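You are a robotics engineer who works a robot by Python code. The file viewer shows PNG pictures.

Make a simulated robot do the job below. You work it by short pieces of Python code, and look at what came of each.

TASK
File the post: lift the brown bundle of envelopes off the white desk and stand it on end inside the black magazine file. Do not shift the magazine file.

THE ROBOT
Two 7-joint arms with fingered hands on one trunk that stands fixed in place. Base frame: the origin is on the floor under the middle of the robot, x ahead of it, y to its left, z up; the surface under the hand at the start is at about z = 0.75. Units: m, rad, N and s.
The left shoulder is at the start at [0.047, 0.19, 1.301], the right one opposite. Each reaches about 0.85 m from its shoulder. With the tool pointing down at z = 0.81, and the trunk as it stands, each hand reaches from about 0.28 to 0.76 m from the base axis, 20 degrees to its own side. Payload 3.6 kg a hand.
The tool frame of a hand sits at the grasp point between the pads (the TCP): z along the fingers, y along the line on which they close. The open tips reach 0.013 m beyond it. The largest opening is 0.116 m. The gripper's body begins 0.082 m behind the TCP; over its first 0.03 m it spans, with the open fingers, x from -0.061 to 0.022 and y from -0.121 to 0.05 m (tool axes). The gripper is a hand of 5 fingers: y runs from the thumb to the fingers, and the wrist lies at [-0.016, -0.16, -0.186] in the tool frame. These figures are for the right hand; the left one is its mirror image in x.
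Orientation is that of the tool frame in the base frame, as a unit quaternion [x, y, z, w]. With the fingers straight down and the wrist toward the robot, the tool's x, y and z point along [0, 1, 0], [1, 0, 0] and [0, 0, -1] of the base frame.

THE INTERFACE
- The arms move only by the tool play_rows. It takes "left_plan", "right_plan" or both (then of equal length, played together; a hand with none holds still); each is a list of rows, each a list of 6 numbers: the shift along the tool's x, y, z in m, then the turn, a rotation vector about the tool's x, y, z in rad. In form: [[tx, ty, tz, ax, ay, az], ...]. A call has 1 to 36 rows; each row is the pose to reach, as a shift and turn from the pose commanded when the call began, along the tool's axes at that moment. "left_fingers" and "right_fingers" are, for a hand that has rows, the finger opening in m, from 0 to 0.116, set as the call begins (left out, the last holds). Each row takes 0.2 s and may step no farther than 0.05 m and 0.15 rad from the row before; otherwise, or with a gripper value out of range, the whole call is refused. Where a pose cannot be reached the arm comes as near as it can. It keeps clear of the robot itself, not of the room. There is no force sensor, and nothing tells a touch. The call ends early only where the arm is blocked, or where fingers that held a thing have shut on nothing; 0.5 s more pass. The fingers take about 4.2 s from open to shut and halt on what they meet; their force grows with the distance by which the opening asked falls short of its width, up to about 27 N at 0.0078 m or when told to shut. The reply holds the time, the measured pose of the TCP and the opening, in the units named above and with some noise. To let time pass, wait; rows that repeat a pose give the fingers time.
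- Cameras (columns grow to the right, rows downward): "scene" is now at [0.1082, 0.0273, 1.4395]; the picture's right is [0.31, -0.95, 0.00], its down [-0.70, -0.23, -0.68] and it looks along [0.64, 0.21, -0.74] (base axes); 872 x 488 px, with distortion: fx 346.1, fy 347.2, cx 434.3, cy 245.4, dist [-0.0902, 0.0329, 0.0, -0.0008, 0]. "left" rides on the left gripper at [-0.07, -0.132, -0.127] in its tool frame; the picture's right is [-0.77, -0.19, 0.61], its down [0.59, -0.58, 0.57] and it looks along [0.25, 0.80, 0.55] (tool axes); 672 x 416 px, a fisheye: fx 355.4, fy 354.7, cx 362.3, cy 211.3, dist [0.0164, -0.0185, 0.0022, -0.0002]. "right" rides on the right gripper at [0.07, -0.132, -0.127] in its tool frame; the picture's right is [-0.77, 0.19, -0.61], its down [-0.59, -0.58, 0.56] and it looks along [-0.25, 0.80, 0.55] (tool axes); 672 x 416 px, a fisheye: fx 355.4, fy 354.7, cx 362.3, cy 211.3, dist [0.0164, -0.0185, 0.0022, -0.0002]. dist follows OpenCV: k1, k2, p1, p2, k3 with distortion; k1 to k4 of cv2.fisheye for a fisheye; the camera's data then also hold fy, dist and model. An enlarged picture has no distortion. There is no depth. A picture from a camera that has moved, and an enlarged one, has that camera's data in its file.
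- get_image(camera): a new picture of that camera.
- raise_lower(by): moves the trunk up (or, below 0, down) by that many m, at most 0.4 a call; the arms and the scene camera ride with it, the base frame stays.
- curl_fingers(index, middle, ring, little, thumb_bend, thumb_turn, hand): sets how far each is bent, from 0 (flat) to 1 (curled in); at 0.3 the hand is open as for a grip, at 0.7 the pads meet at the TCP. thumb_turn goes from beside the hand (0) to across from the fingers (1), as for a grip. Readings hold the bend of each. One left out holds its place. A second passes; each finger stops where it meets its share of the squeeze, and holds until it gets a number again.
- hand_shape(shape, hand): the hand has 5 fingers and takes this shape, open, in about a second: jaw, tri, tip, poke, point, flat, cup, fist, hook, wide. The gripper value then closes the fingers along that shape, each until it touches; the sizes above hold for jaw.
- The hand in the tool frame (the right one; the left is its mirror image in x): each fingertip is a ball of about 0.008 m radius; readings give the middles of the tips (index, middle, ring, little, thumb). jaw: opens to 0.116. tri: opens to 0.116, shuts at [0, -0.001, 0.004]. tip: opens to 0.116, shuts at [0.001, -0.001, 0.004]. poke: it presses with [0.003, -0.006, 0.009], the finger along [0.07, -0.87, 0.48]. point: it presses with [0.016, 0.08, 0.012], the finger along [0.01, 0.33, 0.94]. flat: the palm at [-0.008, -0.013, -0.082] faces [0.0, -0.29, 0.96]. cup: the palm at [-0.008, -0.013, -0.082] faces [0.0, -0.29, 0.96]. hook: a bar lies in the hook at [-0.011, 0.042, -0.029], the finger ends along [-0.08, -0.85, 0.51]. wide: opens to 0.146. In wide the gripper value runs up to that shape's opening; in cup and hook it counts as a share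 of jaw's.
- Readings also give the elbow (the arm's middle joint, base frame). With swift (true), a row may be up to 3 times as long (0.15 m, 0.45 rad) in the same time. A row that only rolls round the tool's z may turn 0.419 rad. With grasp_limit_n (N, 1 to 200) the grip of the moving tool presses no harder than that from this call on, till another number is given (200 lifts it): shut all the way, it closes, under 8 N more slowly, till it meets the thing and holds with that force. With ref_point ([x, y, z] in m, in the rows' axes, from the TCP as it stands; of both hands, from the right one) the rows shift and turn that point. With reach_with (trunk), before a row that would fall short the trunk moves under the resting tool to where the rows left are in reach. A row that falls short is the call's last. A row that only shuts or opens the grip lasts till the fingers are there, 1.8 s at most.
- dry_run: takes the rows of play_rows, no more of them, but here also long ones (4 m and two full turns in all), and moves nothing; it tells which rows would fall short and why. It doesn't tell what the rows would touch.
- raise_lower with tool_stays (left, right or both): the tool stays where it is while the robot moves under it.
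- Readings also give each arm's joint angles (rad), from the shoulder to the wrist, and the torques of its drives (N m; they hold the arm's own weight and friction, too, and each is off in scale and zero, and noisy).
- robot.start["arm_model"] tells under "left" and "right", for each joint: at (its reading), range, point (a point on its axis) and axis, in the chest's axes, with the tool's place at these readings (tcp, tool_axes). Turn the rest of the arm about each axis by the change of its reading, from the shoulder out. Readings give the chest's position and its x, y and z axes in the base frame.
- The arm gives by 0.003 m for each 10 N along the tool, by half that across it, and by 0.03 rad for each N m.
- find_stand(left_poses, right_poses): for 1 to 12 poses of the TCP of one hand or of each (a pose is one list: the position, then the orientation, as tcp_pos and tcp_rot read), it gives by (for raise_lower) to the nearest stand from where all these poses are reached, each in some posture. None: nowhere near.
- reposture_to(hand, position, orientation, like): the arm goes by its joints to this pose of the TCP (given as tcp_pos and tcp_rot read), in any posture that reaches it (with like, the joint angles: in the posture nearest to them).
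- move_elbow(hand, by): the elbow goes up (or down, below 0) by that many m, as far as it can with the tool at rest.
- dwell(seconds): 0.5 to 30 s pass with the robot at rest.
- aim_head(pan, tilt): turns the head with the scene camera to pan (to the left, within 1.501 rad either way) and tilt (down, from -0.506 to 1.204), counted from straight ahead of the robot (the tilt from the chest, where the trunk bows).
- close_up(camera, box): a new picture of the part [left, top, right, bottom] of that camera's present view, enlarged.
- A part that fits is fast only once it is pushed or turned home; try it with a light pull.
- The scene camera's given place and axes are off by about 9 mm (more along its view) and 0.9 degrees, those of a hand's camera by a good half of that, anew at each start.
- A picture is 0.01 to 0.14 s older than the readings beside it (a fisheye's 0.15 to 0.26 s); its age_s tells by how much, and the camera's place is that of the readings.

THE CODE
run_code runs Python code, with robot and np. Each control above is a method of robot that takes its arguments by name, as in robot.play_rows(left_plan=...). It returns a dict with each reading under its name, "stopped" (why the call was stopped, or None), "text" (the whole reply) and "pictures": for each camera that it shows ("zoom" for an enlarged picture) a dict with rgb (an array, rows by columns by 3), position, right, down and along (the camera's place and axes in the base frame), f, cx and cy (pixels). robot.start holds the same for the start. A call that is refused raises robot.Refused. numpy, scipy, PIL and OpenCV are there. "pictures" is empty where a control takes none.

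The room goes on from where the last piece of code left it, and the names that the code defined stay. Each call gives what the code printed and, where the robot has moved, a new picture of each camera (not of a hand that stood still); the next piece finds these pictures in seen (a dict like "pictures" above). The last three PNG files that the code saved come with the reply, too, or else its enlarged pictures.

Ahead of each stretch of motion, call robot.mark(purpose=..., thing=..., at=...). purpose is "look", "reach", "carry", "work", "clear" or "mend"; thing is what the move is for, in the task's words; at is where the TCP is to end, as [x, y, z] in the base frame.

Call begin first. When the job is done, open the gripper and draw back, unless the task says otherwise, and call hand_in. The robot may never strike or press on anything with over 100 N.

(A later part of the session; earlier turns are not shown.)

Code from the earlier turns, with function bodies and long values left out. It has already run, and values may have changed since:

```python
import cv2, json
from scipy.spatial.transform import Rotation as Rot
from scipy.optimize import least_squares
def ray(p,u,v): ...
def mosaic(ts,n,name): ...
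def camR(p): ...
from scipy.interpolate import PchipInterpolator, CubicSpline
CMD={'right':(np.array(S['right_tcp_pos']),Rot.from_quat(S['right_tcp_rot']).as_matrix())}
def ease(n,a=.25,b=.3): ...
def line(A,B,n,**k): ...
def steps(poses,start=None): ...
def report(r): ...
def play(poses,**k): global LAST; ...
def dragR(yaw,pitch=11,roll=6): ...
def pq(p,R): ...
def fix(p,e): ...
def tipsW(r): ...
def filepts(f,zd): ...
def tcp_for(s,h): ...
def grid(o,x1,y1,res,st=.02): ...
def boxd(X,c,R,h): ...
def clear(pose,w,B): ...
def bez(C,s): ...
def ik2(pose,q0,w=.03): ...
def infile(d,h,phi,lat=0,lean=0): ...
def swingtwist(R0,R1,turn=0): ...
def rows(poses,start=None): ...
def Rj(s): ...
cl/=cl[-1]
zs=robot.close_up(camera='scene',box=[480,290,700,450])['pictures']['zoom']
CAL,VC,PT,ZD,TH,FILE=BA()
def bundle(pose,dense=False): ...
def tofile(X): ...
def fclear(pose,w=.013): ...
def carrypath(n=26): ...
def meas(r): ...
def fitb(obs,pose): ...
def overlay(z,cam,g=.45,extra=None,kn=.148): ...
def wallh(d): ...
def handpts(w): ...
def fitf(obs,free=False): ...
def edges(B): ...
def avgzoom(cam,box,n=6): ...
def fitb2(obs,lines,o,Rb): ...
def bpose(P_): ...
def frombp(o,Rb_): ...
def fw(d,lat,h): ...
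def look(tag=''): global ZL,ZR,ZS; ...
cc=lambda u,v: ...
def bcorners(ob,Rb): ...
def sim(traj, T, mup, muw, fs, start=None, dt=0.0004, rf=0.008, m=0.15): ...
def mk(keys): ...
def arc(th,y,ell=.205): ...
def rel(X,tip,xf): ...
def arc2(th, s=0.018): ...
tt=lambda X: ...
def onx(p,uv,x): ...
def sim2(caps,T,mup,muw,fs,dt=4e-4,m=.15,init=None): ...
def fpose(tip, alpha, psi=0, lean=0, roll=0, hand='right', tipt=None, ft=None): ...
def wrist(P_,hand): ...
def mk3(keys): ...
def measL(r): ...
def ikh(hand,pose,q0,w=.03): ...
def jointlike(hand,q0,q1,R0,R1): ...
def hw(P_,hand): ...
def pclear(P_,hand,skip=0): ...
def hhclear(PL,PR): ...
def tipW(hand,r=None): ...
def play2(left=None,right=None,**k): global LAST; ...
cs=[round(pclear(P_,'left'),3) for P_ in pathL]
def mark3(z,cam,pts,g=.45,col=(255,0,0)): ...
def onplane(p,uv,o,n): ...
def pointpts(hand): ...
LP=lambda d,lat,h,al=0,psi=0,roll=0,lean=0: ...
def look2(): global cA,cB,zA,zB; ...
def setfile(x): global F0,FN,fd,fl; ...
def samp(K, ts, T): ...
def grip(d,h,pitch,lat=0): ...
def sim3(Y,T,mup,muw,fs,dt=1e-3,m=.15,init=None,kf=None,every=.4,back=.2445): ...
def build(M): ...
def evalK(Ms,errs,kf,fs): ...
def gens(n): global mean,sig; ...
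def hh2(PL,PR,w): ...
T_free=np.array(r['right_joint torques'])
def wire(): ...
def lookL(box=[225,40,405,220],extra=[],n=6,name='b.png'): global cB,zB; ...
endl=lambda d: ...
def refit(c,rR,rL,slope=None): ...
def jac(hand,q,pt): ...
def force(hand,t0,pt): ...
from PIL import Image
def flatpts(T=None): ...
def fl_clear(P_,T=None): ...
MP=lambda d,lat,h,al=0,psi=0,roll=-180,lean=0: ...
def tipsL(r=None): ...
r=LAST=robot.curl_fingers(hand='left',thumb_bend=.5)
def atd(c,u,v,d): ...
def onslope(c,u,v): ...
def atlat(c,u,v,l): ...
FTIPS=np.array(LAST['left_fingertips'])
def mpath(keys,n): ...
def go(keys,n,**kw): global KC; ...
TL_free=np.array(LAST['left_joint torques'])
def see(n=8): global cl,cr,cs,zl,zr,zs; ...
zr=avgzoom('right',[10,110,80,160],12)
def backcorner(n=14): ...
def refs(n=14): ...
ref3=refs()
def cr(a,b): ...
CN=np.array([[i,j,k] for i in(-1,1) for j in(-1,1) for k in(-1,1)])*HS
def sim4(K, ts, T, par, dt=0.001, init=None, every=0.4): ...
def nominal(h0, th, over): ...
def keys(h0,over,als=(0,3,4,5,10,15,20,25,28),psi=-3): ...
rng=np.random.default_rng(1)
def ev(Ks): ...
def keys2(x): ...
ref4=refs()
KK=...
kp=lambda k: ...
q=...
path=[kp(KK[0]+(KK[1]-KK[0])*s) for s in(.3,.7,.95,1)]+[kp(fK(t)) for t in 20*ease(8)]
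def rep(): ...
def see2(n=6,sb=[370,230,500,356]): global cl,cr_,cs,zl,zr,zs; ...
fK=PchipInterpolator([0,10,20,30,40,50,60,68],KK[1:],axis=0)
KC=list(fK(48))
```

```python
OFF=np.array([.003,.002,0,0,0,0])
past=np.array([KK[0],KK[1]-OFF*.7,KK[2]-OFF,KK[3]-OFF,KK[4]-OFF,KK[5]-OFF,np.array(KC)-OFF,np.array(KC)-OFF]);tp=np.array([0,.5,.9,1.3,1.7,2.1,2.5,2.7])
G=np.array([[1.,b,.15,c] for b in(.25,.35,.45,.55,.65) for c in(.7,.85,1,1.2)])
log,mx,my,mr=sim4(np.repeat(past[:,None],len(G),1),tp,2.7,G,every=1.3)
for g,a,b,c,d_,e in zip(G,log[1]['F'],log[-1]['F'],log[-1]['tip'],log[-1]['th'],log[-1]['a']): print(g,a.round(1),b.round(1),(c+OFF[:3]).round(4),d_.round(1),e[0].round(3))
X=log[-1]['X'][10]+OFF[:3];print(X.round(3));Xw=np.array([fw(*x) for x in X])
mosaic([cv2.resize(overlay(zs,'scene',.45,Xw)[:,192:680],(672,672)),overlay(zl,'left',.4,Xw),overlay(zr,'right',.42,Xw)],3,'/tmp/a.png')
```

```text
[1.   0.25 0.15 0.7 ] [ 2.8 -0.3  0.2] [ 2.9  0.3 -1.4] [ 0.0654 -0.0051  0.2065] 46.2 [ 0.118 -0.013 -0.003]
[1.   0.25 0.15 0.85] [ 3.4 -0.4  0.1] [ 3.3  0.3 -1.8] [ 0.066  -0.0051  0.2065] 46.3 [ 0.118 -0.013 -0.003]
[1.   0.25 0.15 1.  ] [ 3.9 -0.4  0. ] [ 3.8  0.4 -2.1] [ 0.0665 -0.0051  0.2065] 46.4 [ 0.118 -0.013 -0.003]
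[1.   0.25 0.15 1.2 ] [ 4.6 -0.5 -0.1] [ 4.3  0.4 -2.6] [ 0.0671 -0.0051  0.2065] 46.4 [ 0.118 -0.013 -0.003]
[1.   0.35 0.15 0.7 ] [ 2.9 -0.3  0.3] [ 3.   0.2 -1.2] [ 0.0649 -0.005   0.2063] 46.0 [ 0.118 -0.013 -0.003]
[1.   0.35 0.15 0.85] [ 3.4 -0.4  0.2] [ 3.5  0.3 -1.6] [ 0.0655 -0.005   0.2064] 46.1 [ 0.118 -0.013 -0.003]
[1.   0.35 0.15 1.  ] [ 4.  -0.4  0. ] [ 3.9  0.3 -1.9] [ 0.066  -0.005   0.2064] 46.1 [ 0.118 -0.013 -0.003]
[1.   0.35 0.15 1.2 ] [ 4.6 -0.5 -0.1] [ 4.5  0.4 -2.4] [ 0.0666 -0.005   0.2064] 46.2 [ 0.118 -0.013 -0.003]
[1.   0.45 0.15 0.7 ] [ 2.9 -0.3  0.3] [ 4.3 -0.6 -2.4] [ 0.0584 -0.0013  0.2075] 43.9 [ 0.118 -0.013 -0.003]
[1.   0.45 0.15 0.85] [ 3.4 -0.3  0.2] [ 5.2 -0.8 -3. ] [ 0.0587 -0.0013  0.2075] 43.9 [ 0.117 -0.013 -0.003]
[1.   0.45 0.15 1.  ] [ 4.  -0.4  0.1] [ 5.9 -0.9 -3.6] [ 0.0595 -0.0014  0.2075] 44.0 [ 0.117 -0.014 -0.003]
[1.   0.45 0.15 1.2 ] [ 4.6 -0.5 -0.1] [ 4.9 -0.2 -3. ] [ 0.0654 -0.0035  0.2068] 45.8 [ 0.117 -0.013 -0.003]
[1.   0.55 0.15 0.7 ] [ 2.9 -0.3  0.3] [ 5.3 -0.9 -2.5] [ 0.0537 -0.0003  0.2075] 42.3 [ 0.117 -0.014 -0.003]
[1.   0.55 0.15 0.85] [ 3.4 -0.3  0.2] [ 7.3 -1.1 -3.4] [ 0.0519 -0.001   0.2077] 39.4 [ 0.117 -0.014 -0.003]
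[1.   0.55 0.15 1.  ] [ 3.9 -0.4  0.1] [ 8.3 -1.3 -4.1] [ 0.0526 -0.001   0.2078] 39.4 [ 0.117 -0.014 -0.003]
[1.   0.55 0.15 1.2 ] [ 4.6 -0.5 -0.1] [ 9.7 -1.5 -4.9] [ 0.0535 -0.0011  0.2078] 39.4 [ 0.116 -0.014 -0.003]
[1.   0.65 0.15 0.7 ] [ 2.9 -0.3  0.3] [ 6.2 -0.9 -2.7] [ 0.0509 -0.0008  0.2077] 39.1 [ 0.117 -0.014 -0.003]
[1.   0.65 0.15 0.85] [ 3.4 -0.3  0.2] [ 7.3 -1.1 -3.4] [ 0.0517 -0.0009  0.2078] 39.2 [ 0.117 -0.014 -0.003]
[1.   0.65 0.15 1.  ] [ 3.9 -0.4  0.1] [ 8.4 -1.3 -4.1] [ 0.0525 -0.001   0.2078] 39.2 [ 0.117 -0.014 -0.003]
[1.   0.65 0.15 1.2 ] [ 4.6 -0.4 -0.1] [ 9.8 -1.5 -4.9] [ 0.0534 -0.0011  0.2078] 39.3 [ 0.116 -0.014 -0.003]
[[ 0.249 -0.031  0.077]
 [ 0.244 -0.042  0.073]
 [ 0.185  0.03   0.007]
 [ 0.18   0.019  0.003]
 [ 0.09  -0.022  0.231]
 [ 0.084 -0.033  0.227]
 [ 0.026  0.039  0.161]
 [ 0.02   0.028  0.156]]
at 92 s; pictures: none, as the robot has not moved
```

View /tmp/a.png

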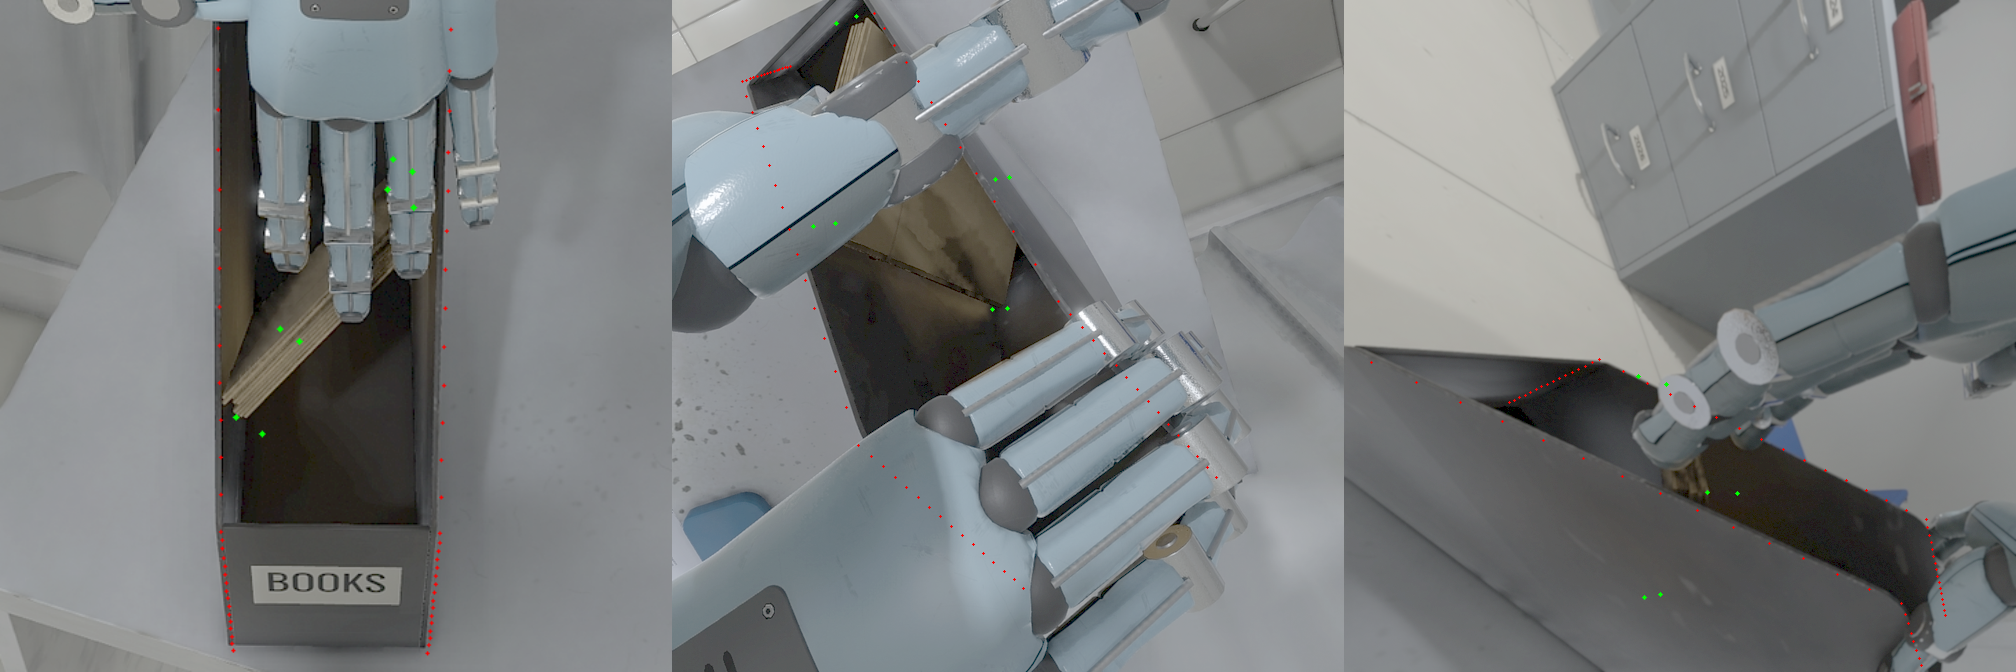

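```python
def fitB(obs,p0,R0,cons=(),lines=()):
    def pose(x): return p0+x[:3],Rot.from_rotvec(x[3:]).as_matrix()@R0
    def f(x):
        p,R=pose(x);X=p+CN@R.T;r=[]
        for c,i,u,v in obs:
            o,dr=ray(c,u,v);r+=list(np.cross(fw(*X[i])-o,dr)*1000)
        for c,i,j,u,v in lines:
            o,dr=ray(c,u,v);k=np.cross(fw(*X[j])-fw(*X[i]),dr);r.append((fw(*X[i])-o)@k/np.linalg.norm(k)*1000)
        for i,ax,val in cons: r.append((X[i,ax]-val)*3000)
        return r
    r=least_squares(f,np.zeros(6));k=3*len(obs);print('res',np.linalg.norm(r.fun[:k].reshape(-1,3),axis=1).round(1),r.fun[k:].round(1));p,R=pose(r.x)
    print((p+CN@R.T).round(3),'theta',np.degrees(np.arctan2(R[2,0],-R[0,0])),'tilt from vertical',np.degrees(np.arccos(R[2,0])));return p,R
pB,RB=fitB([(cs,6,353,291),(cs,7,370,304),(cl,6,197,18),(cl,7,180,24),(cl,0,335,305),(cr_,4,367,497)],log[-1]['p'][10]+OFF[:3],log[-1]['R'][10],[(3,2,.003),(0,0,.248)])
print('tip in bundle',(tofile(tipsL())[:3]-pB)@RB)
for j in(10,15): print(log[-1]['X'][j].round(3)+OFF[:3])
```

```text
res [0.4 1.3 0.9 1.7 2.2 1.7] [0.5 0.8]
[[ 0.248 -0.032  0.07 ]
 [ 0.242 -0.042  0.063]
 [ 0.19   0.044  0.009]
 [ 0.184  0.034  0.003]
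 [ 0.089 -0.031  0.224]
 [ 0.083 -0.041  0.218]
 [ 0.031  0.045  0.164]
 [ 0.025  0.035  0.158]] theta 44.175469569094595 tilt from vertical 45.82542689959333
tip in bundle [[ 0.1222 -0.011  -0.031 ]
 [ 0.1198 -0.0137  0.001 ]
 [ 0.121  -0.0417  0.0068]]
[[ 0.249 -0.031  0.077]
 [ 0.244 -0.042  0.073]
 [ 0.185  0.03   0.007]
 [ 0.18   0.019  0.003]
 [ 0.09  -0.022  0.231]
 [ 0.084 -0.033  0.227]
 [ 0.026  0.039  0.161]
 [ 0.02   0.028  0.156]]
[[ 0.251 -0.033  0.091]
 [ 0.245 -0.043  0.085]
 [ 0.197  0.039  0.022]
 [ 0.191  0.029  0.016]
 [ 0.079 -0.026  0.232]
 [ 0.074 -0.036  0.225]
 [ 0.025  0.046  0.163]
 [ 0.02   0.036  0.156]]
at 92 s; pictures: none, as the robot has not moved
```

```python
OFF=np.array([.0035,.0012,0,0,0,0]);init=(pB-OFF[:3]+[-.0004,0,.0002],RB)
tip0=pB+RB@[.1192,-.0137,.001]
NE=12;PE=np.c_[np.tile([.6,.8,1.1],4),np.repeat([.4,.48,.55,.62],3),rng.uniform(.12,.18,NE),rng.uniform(1.,1.25,NE)];ERR=np.c_[rng.uniform(-1,1,(NE,3))*[.002,.0015,.0015],np.zeros((NE,3))]
ts5=np.array([0,.1,.4,.8,1.2,1.6,2.,2.4]);TH5=[54,60,66,72,77]
def keys5(x):
    K=[np.r_[tip0,KC[3:]]-OFF,np.array(KC)-OFF+[0,-.003,-.002,0,0,0]];K.append(K[-1])
    for i,th in enumerate(TH5):
        P=nominal(.064,th,x[i]);K.append([P[0],-.0082+x[5+min(i,2)],P[1]-.002,[17,20,24,28,32][i],-1.5,0])
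    return np.array(K)
def ev5(Ks):
    K=np.repeat(np.stack(Ks,1),NE,1);K[1:]+=np.tile(ERR,(len(Ks),1))
    log,mx,my,mr=sim4(K,ts5,2.6,np.tile(PE,(len(Ks),1)),init=init,every=.2);rs=lambda x:x.reshape(len(Ks),-1);th=rs(log[-1]['th']);mx=rs(np.max([np.linalg.norm(l['F'],axis=1) for l in log[3:]],0))
    return (np.minimum(th,75)+25*(th>58)-2*np.maximum(0,mx-8)).mean(1),th,mx,log
mu_=np.r_[.009,.007,.006,.005,.005,0,0,0];sd=np.r_[[.003]*5,[.005]*3]
for it in range(6):
    Xs=mu_+sd*rng.standard_normal((24,8));Xs[0]=mu_
    sc,th,mx,log=ev5([keys5(x) for x in Xs]);o=np.argsort(-sc)[:5];print(sc[0].round(1),sc[o].round(1),th[0].round(),mx[0].round());mu_=Xs[o].mean(0);sd=.6*sd+.4*Xs[o].std(0)
print(mu_,keys5(mu_))
for l in log: print(round(l['t'],1),l['th'][[1,4,7,10]].round(),l['F'][[1,4,7,10]].round(1).tolist(),l['a'][7,0].round(3).tolist())
```

```text
100.0 [100.   99.8  99.6  99.6  99.6] [77. 77. 77. 76. 76. 77. 76. 76. 76. 75. 75. 76.] [5. 6. 4. 7. 5. 5. 6. 7. 7. 6. 6. 7.]
100.0 [100.  100.   99.9  99.9  99.8] [78. 77. 77. 76. 76. 78. 76. 76. 76. 76. 76. 76.] [5. 6. 5. 6. 5. 6. 6. 7. 7. 6. 6. 7.]
100.0 [100.  100.  100.  100.   99.9] [78. 77. 77. 76. 76. 78. 77. 76. 77. 76. 76. 76.] [5. 6. 5. 7. 5. 6. 6. 7. 7. 7. 6. 7.]
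100.0 [100. 100. 100. 100. 100.] [78. 77. 77. 76. 76. 78. 77. 76. 76. 76. 76. 76.] [5. 6. 4. 6. 5. 5. 6. 7. 7. 6. 5. 7.]
100.0 [100. 100. 100. 100. 100.] [78. 77. 77. 77. 76. 78. 77. 77. 77. 76. 76. 77.] [5. 6. 5. 6. 5. 6. 6. 7. 7. 6. 5. 7.]
100.0 [100. 100. 100. 100. 100.] [78. 77. 77. 76. 76. 78. 77. 76. 77. 76. 76. 76.] [5. 6. 5. 7. 5. 6. 6. 7. 7. 6. 5. 7.]
[ 0.0111  0.0071  0.0071  0.0046  0.0029 -0.0017 -0.004  -0.0012] [[ 0.0542 -0.009   0.2037 15.2    -1.5     0.    ]
 [ 0.0756 -0.0082  0.2031 15.2    -1.5     0.    ]
 [ 0.0756 -0.0082  0.2031 15.2    -1.5     0.    ]
 [ 0.0899 -0.0099  0.2125 17.     -1.5     0.    ]
 [ 0.1049 -0.0122  0.2231 20.     -1.5     0.    ]
 [ 0.1237 -0.0094  0.228  24.     -1.5     0.    ]
 [ 0.1429 -0.0094  0.233  28.     -1.5     0.    ]
 [ 0.1603 -0.0094  0.235  32.     -1.5     0.    ]]
0.0 [44. 44. 44. 44.] [[1.4, 0.0, -0.3], [1.4, 0.0, -0.3], [1.5, 0.1, -0.4], [1.4, 0.1, -0.3]] [0.119, -0.014, 0.001]
0.2 [46. 46. 46. 46.] [[4.9, 0.5, -4.3], [4.1, 0.3, -3.3], [5.3, 0.5, -4.7], [4.4, 0.4, -3.2]] [0.117, -0.014, 0.001]
0.4 [46. 46. 46. 46.] [[5.0, 0.5, -4.3], [4.1, 0.3, -3.3], [5.3, 0.5, -4.7], [4.4, 0.4, -3.1]] [0.117, -0.014, 0.001]
0.6 [48. 48. 47. 47.] [[5.1, 0.4, -3.4], [4.5, 0.2, -2.5], [6.1, 0.2, -3.4], [4.9, 0.1, -2.4]] [0.117, -0.014, 0.001]
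0.8 [52. 51. 51. 51.] [[5.1, 0.0, -3.2], [4.2, 0.0, -2.4], [5.6, 0.1, -3.9], [4.6, -0.1, -2.9]] [0.117, -0.014, 0.001]
1.0 [55. 55. 54. 55.] [[4.5, -0.3, -3.1], [3.8, -0.3, -2.3], [5.1, -0.1, -3.4], [3.8, -0.1, -3.1]] [0.117, -0.013, 0.001]
1.2 [58. 58. 58. 58.] [[4.1, -0.4, -3.1], [3.4, -0.4, -2.3], [4.8, -0.2, -3.5], [3.6, -0.2, -2.3]] [0.117, -0.013, 0.001]
1.4 [61. 61. 60. 60.] [[4.2, -0.3, -3.8], [3.7, -0.3, -2.9], [5.0, -0.1, -4.2], [3.9, -0.1, -3.0]] [0.117, -0.013, 0.002]
1.6 [64. 63. 63. 63.] [[4.2, -0.2, -4.5], [3.8, -0.2, -3.5], [5.2, -0.0, -4.9], [4.1, 0.0, -3.6]] [0.117, -0.013, 0.002]
1.8 [68. 67. 67. 67.] [[3.5, -0.2, -4.4], [3.4, -0.2, -3.5], [4.7, 0.0, -4.9], [3.7, 0.0, -3.6]] [0.117, -0.013, 0.002]
2.0 [71. 70. 70. 70.] [[2.7, -0.2, -4.1], [2.8, -0.2, -3.3], [4.0, 0.0, -4.8], [3.2, 0.0, -3.4]] [0.117, -0.012, 0.002]
2.2 [74. 73. 73. 73.] [[2.1, -0.2, -3.6], [2.3, -0.2, -3.0], [3.4, 0.0, -4.6], [2.7, 0.0, -3.2]] [0.117, -0.012, 0.003]
2.4 [77. 76. 76. 76.] [[1.5, -0.2, -3.1], [1.8, -0.2, -2.7], [2.8, 0.0, -4.3], [2.3, 0.0, -2.9]] [0.118, -0.012, 0.003]
2.6 [77. 76. 76. 76.] [[1.5, -0.2, -3.1], [1.7, -0.2, -2.8], [2.7, 0.0, -4.3], [2.2, 0.0, -2.9]] [0.118, -0.012, 0.003]
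at 92 s; pictures: none, as the robot has not moved
```

```python
K5=np.array([KC,[.0915,-.005,.2145,17,-1.5,0],[.107,-.0055,.2245,20,-1.5,0],[.1255,-.0055,.230,24,-1.5,0],[.140,-.0055,.2335,28,-1.5,0]])
for k in K5: print(k,fl_clear(kp(k)))
f5=PchipInterpolator([49,54,60,66,70.5],K5,axis=0)
r=play2(left=[kp(f5(t)) for t in 49+21.5*ease(9)]);KC=list(K5[-1])
rep();see2(sb=[370,190,500,336])
```

```text
[ 0.0791 -0.004   0.2051 15.2    -1.5     0.    ] (0.007, 40, 0.0588)
[ 0.0915 -0.005   0.2145 17.     -1.5     0.    ] (0.0061, 40, 0.0552)
[ 0.107  -0.0055  0.2245 20.     -1.5     0.    ] (0.0056, 40, 0.0493)
[ 0.1255 -0.0055  0.23   24.     -1.5     0.    ] (0.0002, 60, 0.0381)
[ 0.14   -0.0055  0.2335 28.     -1.5     0.    ] (-0.0017, 61, 0.0302)
stopped None t 93.9
left err [-0.0096 -0.0057  0.0014] [-0.0365  0.079  -0.0136] tip in file [0.1156 0.0159 0.2523]
   [0.0, 0.0, 0.0, 0.0, 0.5, 0.0] [-0.0129, 0.114, -0.0358] [1.283, 0.995, -1.234, 1.923, 0.894, -1.431, -1.618] [13.56, 5.4, 4.5, -3.99, -3.48, 0.23, -0.02]
tips [[0.1156, 0.0159, 0.2523], [0.1001, -0.0081, 0.2331], [0.1146, -0.0327, 0.25], [0.1061, -0.0565, 0.2828]] tool [[-0.0129, 0.114, -0.0358], [0.0115, 0.1352, -0.0478], [0.0357, 0.1168, -0.0345]]
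F left [-16.9   1.1  14.7] F right [14.7  1.9  6.5] right tcp [ 0.2013 -0.0038  0.2903]
at 94 s; pictures: scene, left, a.png, b.png, c.png
```

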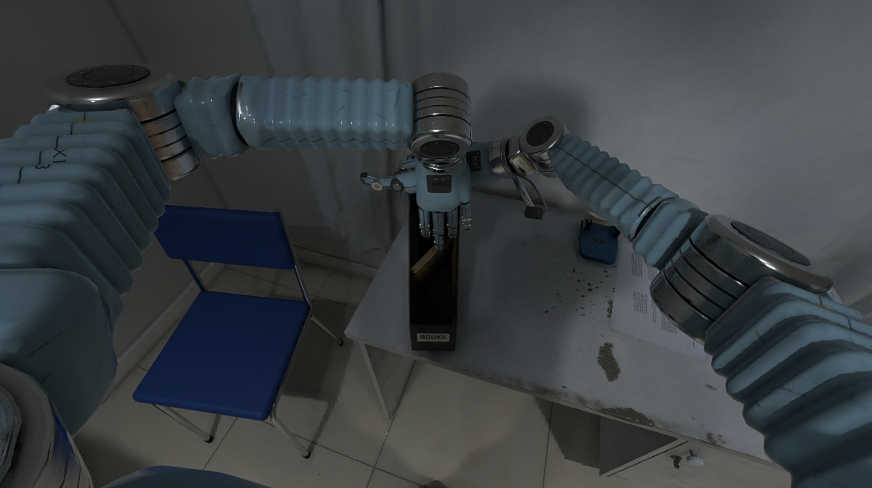

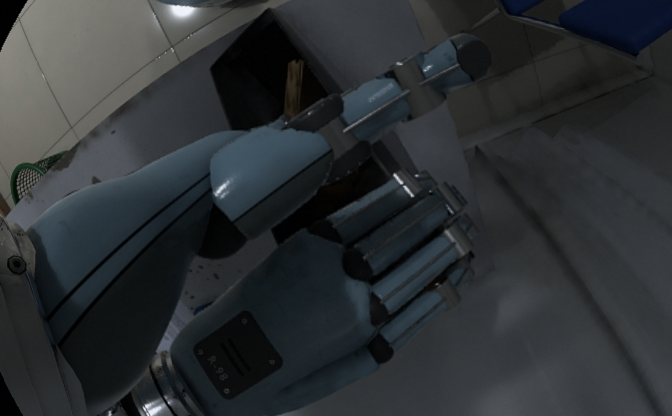

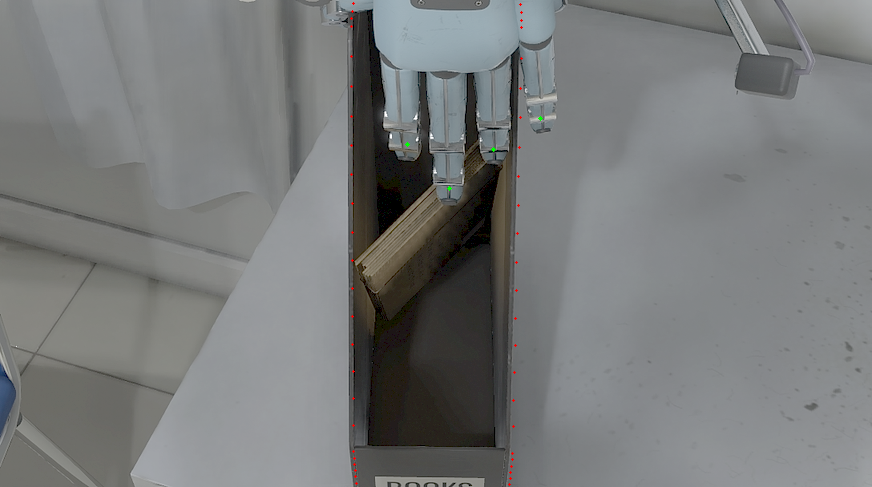

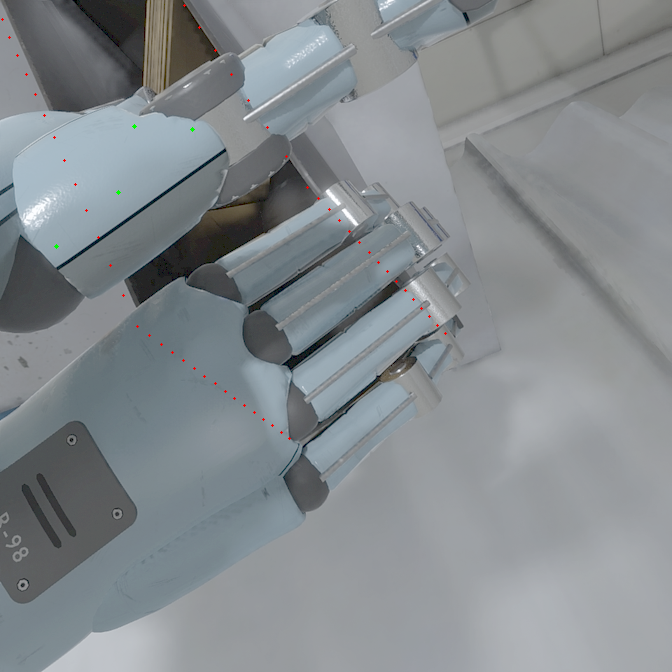

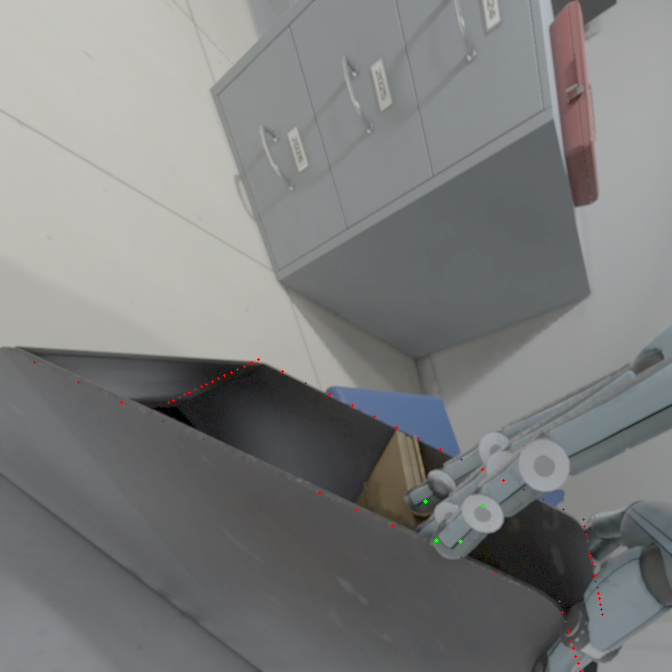

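```python
zl2=avgzoom('left',[240,30,400,190],8);cl2=fix(zl2,CAL['left']);zl3=avgzoom('left',[290,140,400,250],14);cl3=fix(zl3,CAL['left'])
zs2=avgzoom('scene',[400,225,470,295],12);cs2=fix(zs2,CAL['scene']);zr2=avgzoom('right',[130,170,250,290],8);cr2=fix(zr2,CAL['right'])
pB,RB=fitB([(cs,6,355,263),(cs,7,371,290),(cr_,6,415,437),(cr_,7,396,431),(cl,0,268,203)],pB,RB,[(0,0,.248),(1,1,-.042)])
Xw=np.array([fw(*x) for x in pB+CN@RB.T]);print((tofile(tipsL())[:3]-pB)@RB)
mosaic([cv2.resize(overlay(zs2,'scene',.4,Xw)[:,192:680],(672,672)),overlay(zl2,'left',.4,Xw),overlay(zl3,'left',.35,Xw),overlay(zr2,'right',.42,Xw)],2,'/tmp/m.png')
```

```text
res [0.7 4.1 0.9 3.2 3.6] [1.6 0.1]
[[ 0.249 -0.035  0.053]
 [ 0.24  -0.042  0.046]
 [ 0.194  0.059  0.023]
 [ 0.186  0.052  0.016]
 [ 0.121 -0.05   0.234]
 [ 0.113 -0.057  0.228]
 [ 0.067  0.044  0.204]
 [ 0.058  0.037  0.198]] theta 54.99210435074598 tilt from vertical 35.195259379726856
[[ 0.1245 -0.0034 -0.0477]
 [ 0.1193 -0.011  -0.0144]
 [ 0.1265 -0.043  -0.0193]]
at 94 s; pictures: m.png
```

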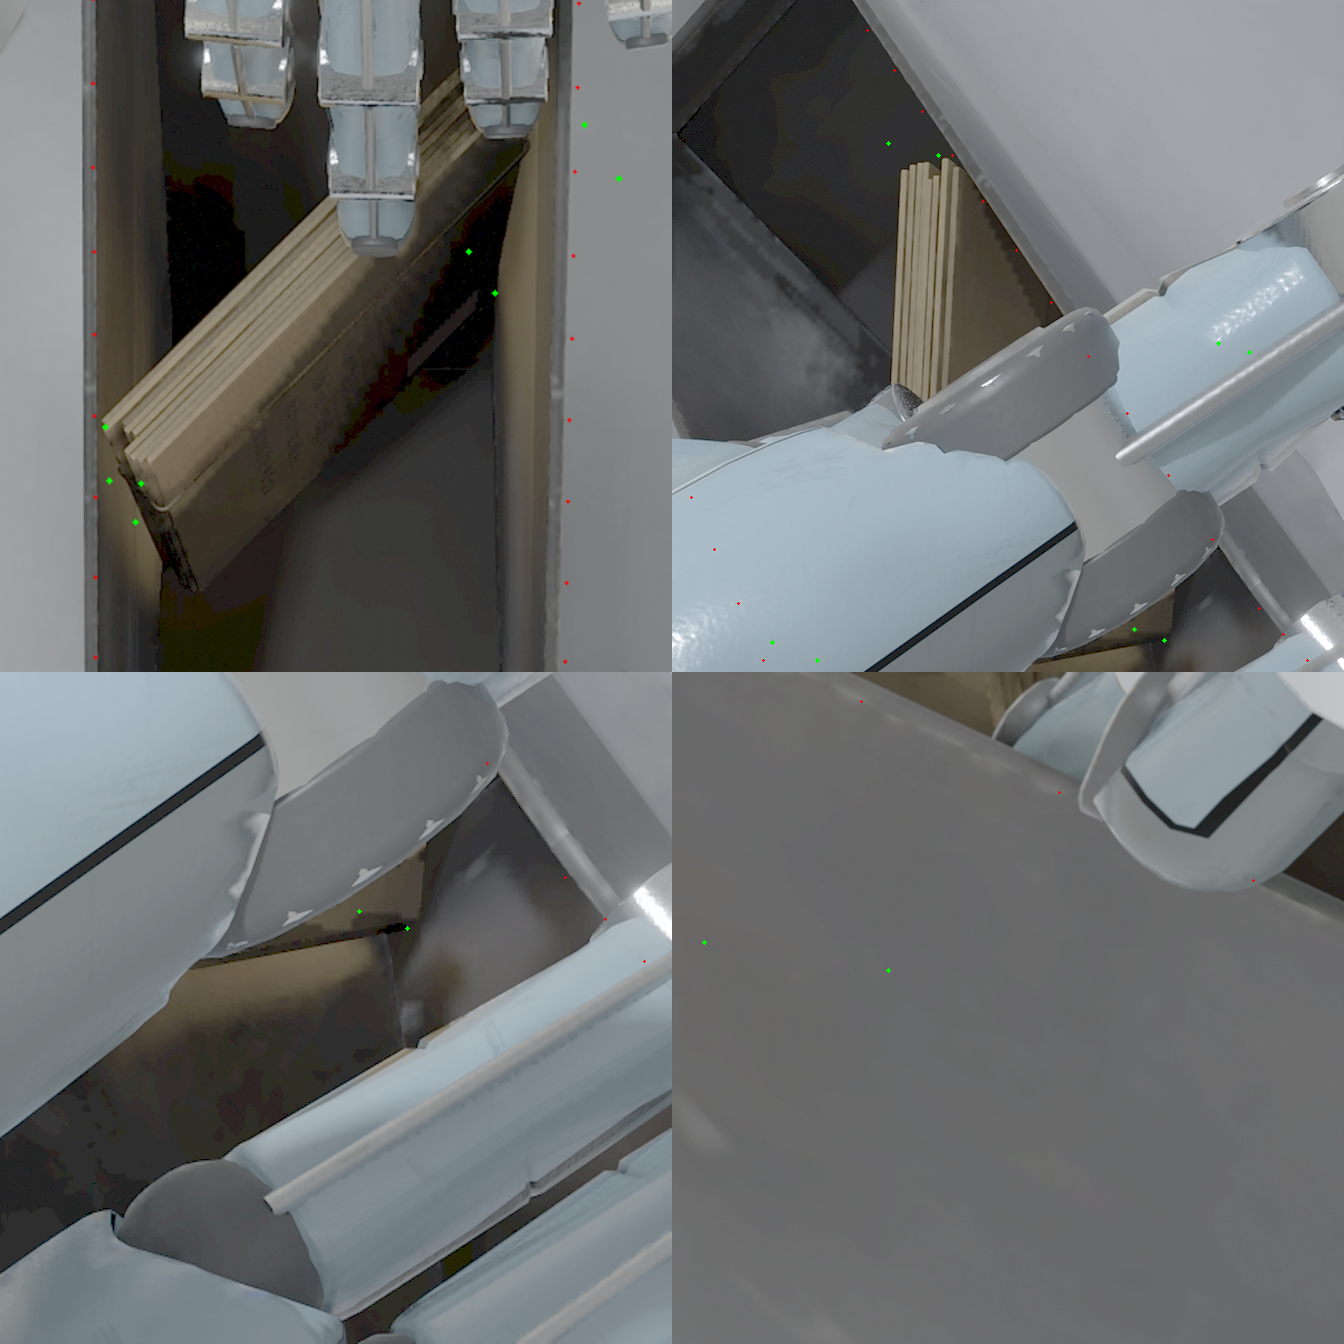

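```python
pB,RB=fitB([(cs2,6,267,308),(cs2,7,299,341),(cs2,3,336,429),(cs2,2,312,412),(cl2,6,280,159),(cl2,7,230,168),(cl3,0,415,255),(cr_,6,415,437),(cr_,7,396,431)],pB,RB,[(0,0,.248)],[(cs2,6,4,435,144),(cs2,6,4,526,51),(cs2,3,1,490,272),(cl2,7,5,221,370),(cl2,6,4,279,370)])
print((tofile(tipsL())[:3]-pB)@RB)
past2=np.r_[past[:-1],K5[1:]-OFF,K5[-1:]-OFF];tp2=np.r_[tp[:-1],2.8,3.1,3.4,3.7,3.9]
G=np.array([[1.1,b,.15,c] for b in(.5,.6,.7,.8,.9,1.) for c in(1.2,1.4)])
log,mx,my,mr=sim4(np.repeat(past2[:,None],len(G),1),tp2,3.9,G,every=1.25)
for g,a,b,c,d_,e in zip(G,log[2]['F'],log[-1]['F'],log[-1]['tip'],log[-1]['th'],log[-1]['X']): print(g,a.round(1),b.round(1),(c+OFF[:3]).round(4),d_.round(1),e[[0,3]].round(3).tolist())
```

```text
res [1.1 0.7 1.4 1.7 0.1 2.4 2.5 1.7 0.3] [ 1.5  0.8 -1.5 -1.4 -2.1  1.5]
[[ 0.248 -0.034  0.049]
 [ 0.241 -0.043  0.045]
 [ 0.178  0.045  0.009]
 [ 0.17   0.035  0.005]
 [ 0.14  -0.033  0.243]
 [ 0.132 -0.042  0.239]
 [ 0.07   0.046  0.203]
 [ 0.062  0.036  0.199]] theta 60.802407933204016 tilt from vertical 29.198788189089363
[[ 0.1314 -0.0105 -0.0297]
 [ 0.122  -0.0108  0.0035]
 [ 0.1296 -0.0429  0.0066]]
[1.1  0.5  0.15 1.2 ] [ 4.9 -0.1 -2.7] [ 2.6  0.1 -2.9] [ 0.1327 -0.0058  0.2352] 68.8 [[0.245, -0.035, 0.035], [0.162, 0.035, 0.002]]
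[1.1  0.5  0.15 1.4 ] [ 5.5 -0.1 -3.1] [ 2.9  0.2 -3.3] [ 0.1332 -0.0058  0.2351] 68.9 [[0.246, -0.035, 0.035], [0.162, 0.035, 0.002]]
[1.1  0.6  0.15 1.2 ] [ 9.9 -1.5 -5. ] [ 3.1 -0.  -3.1] [ 0.1314 -0.0055  0.2353] 68.1 [[0.246, -0.035, 0.036], [0.162, 0.035, 0.002]]
[1.1  0.6  0.15 1.4 ] [11.2 -1.7 -5.8] [ 3.2  0.1 -3.4] [ 0.1323 -0.0057  0.2352] 68.4 [[0.246, -0.035, 0.035], [0.162, 0.035, 0.002]]
[1.1  0.7  0.15 1.2 ] [ 9.9 -1.5 -5. ] [ 2.4 -0.4 -4.8] [ 0.1332 -0.0046  0.2363] 68.5 [[0.246, -0.035, 0.036], [0.159, 0.031, 0.002]]
[1.1  0.7  0.15 1.4 ] [11.1 -1.7 -5.8] [ 2.6 -0.4 -5.1] [ 0.1339 -0.0047  0.2361] 68.7 [[0.246, -0.035, 0.036], [0.16, 0.032, 0.002]]
[1.1  0.8  0.15 1.2 ] [ 9.9 -1.5 -5. ] [ 2.5 -0.3 -5.4] [ 0.1331 -0.0048  0.2366] 68.9 [[0.245, -0.034, 0.037], [0.157, 0.028, 0.002]]
[1.1  0.8  0.15 1.4 ] [11.1 -1.7 -5.8] [ 3.2 -0.6 -6.1] [ 0.1323 -0.0042  0.2365] 68.4 [[0.246, -0.034, 0.038], [0.158, 0.028, 0.002]]
[1.1  0.9  0.15 1.2 ] [ 9.9 -1.5 -5. ] [ 19.8  -3.5 -18.4] [0.0902 0.0016 0.2432] 52.9 [[0.25, -0.035, 0.087], [0.173, 0.023, 0.025]]
[1.1  0.9  0.15 1.4 ] [11.1 -1.6 -5.8] [ 21.7  -3.9 -20.8] [0.0931 0.0013 0.2429] 53.4 [[0.25, -0.035, 0.085], [0.174, 0.023, 0.025]]
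[1.1  1.   0.15 1.2 ] [ 9.8 -1.4 -5. ] [ 20.3  -3.5 -18.5] [0.0892 0.0017 0.2433] 52.5 [[0.25, -0.035, 0.088], [0.174, 0.023, 0.026]]
[1.1  1.   0.15 1.4 ] [11.1 -1.6 -5.8] [ 22.7  -4.  -21.2] [0.0913 0.0015 0.2431] 52.8 [[0.25, -0.035, 0.087], [0.174, 0.023, 0.026]]
at 94 s; pictures: none, as the robot has not moved
```

```python
r=go([[.119,-.0055,.2365,24,-1.5,0]],4)
see2(sb=[370,190,500,336])
```

```text
stopped None t 95.2
left err [-0.0018 -0.003   0.0002] [-0.0107  0.0249  0.0005] tip in file [0.1103 0.0165 0.2519]
   [0.0, 0.0, 0.0, 0.0, 0.5, 0.0] [-0.0129, 0.114, -0.0358] [1.286, 0.991, -1.232, 1.937, 0.904, -1.459, -1.604] [15.33, 4.45, 5.8, -1.2, -1.52, -0.21, -0.06]
tips [[0.1103, 0.0165, 0.2519], [0.1079, -0.0095, 0.2357], [0.1099, -0.0322, 0.2492], [0.1021, -0.0565, 0.2818]] tool [[0.013, 0.1304, -0.0353], [0.0357, 0.1168, -0.0345]]
F left [-6.7 -0.4  5.5] F right [8.  1.5 7.4] right tcp [ 0.2013 -0.0037  0.2903]
at 95 s; pictures: scene, left, a.png, b.png, c.png
```

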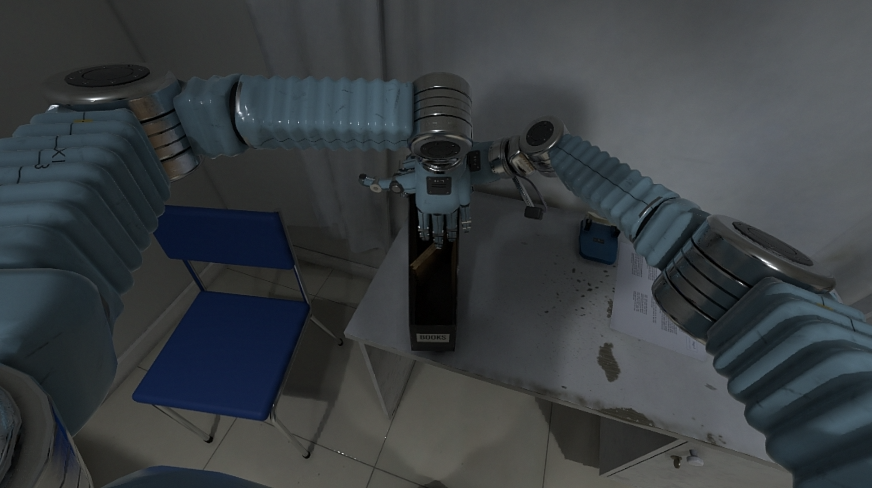

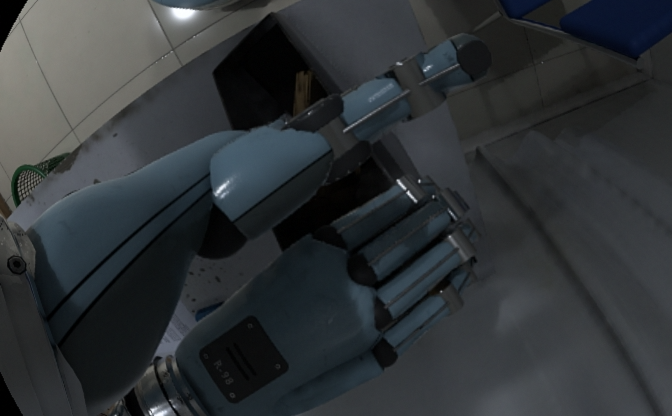

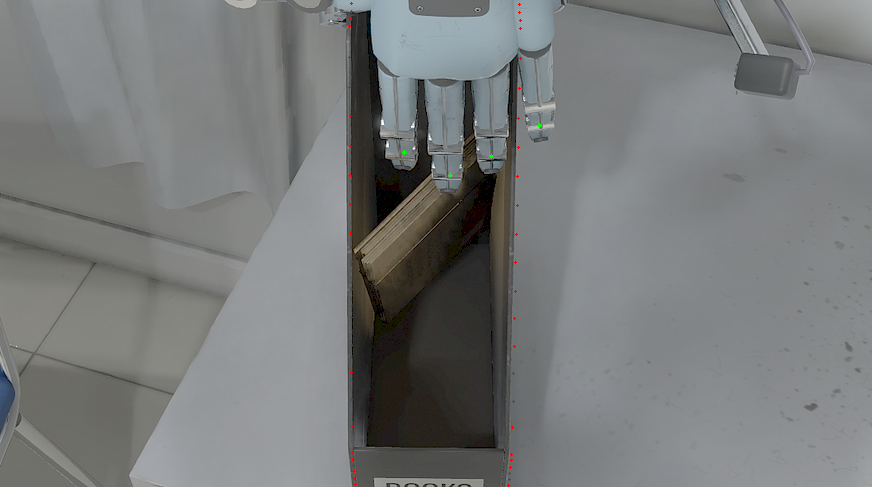

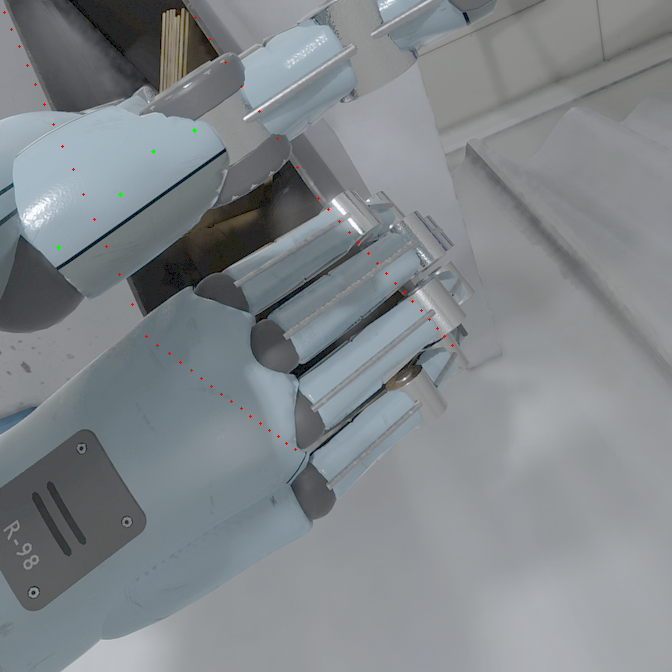

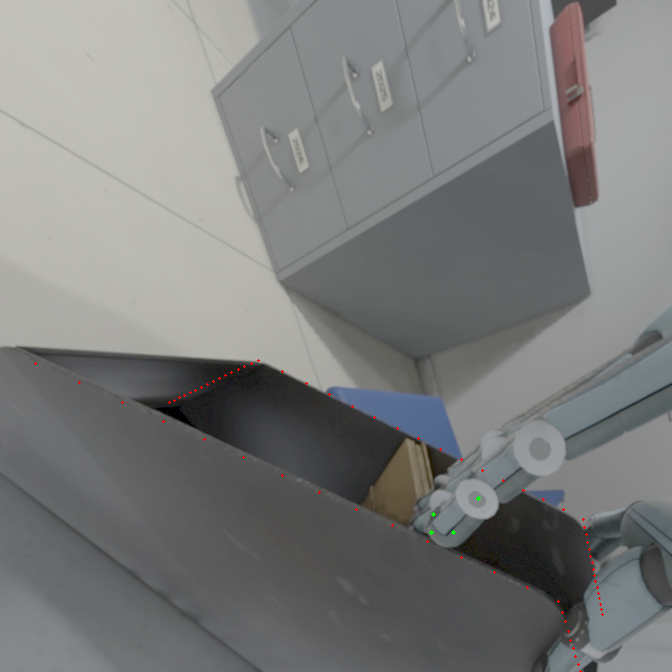

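```python
print(fl_clear(kp([.1445,-.0055,.2428,28,-1.5,0])))
r=go([[.131,-.0055,.2405,26,-1.5,0],[.1445,-.0055,.2428,28,-1.5,0]],5)
see2(sb=[370,190,500,336])
```

```text
(-0.0009, 61, 0.0224)
stopped None t 96.6
left err [-0.0014 -0.0012  0.0008] [-0.0109  0.0138 -0.0001] tip in file [0.1368 0.0177 0.2579]
   [0.0, 0.0, 0.0, 0.0, 0.5, 0.0] [-0.0129, 0.114, -0.0358] [1.285, 0.991, -1.244, 1.923, 0.817, -1.435, -1.593] [13.64, 4.79, 5.85, -0.86, -0.92, 0.03, -0.03]
tips [[0.1368, 0.0177, 0.2579], [0.1399, -0.0071, 0.2438], [0.1367, -0.0309, 0.2553], [0.1262, -0.055, 0.2874]] tool [[0.0118, 0.128, -0.0313], [0.0357, 0.1168, -0.0345]]
F left [-6.2  0.3  7. ] F right [7.5 1.5 6.8] right tcp [ 0.2009 -0.0037  0.2904]
at 97 s; pictures: scene, left, a.png, b.png, c.png
```

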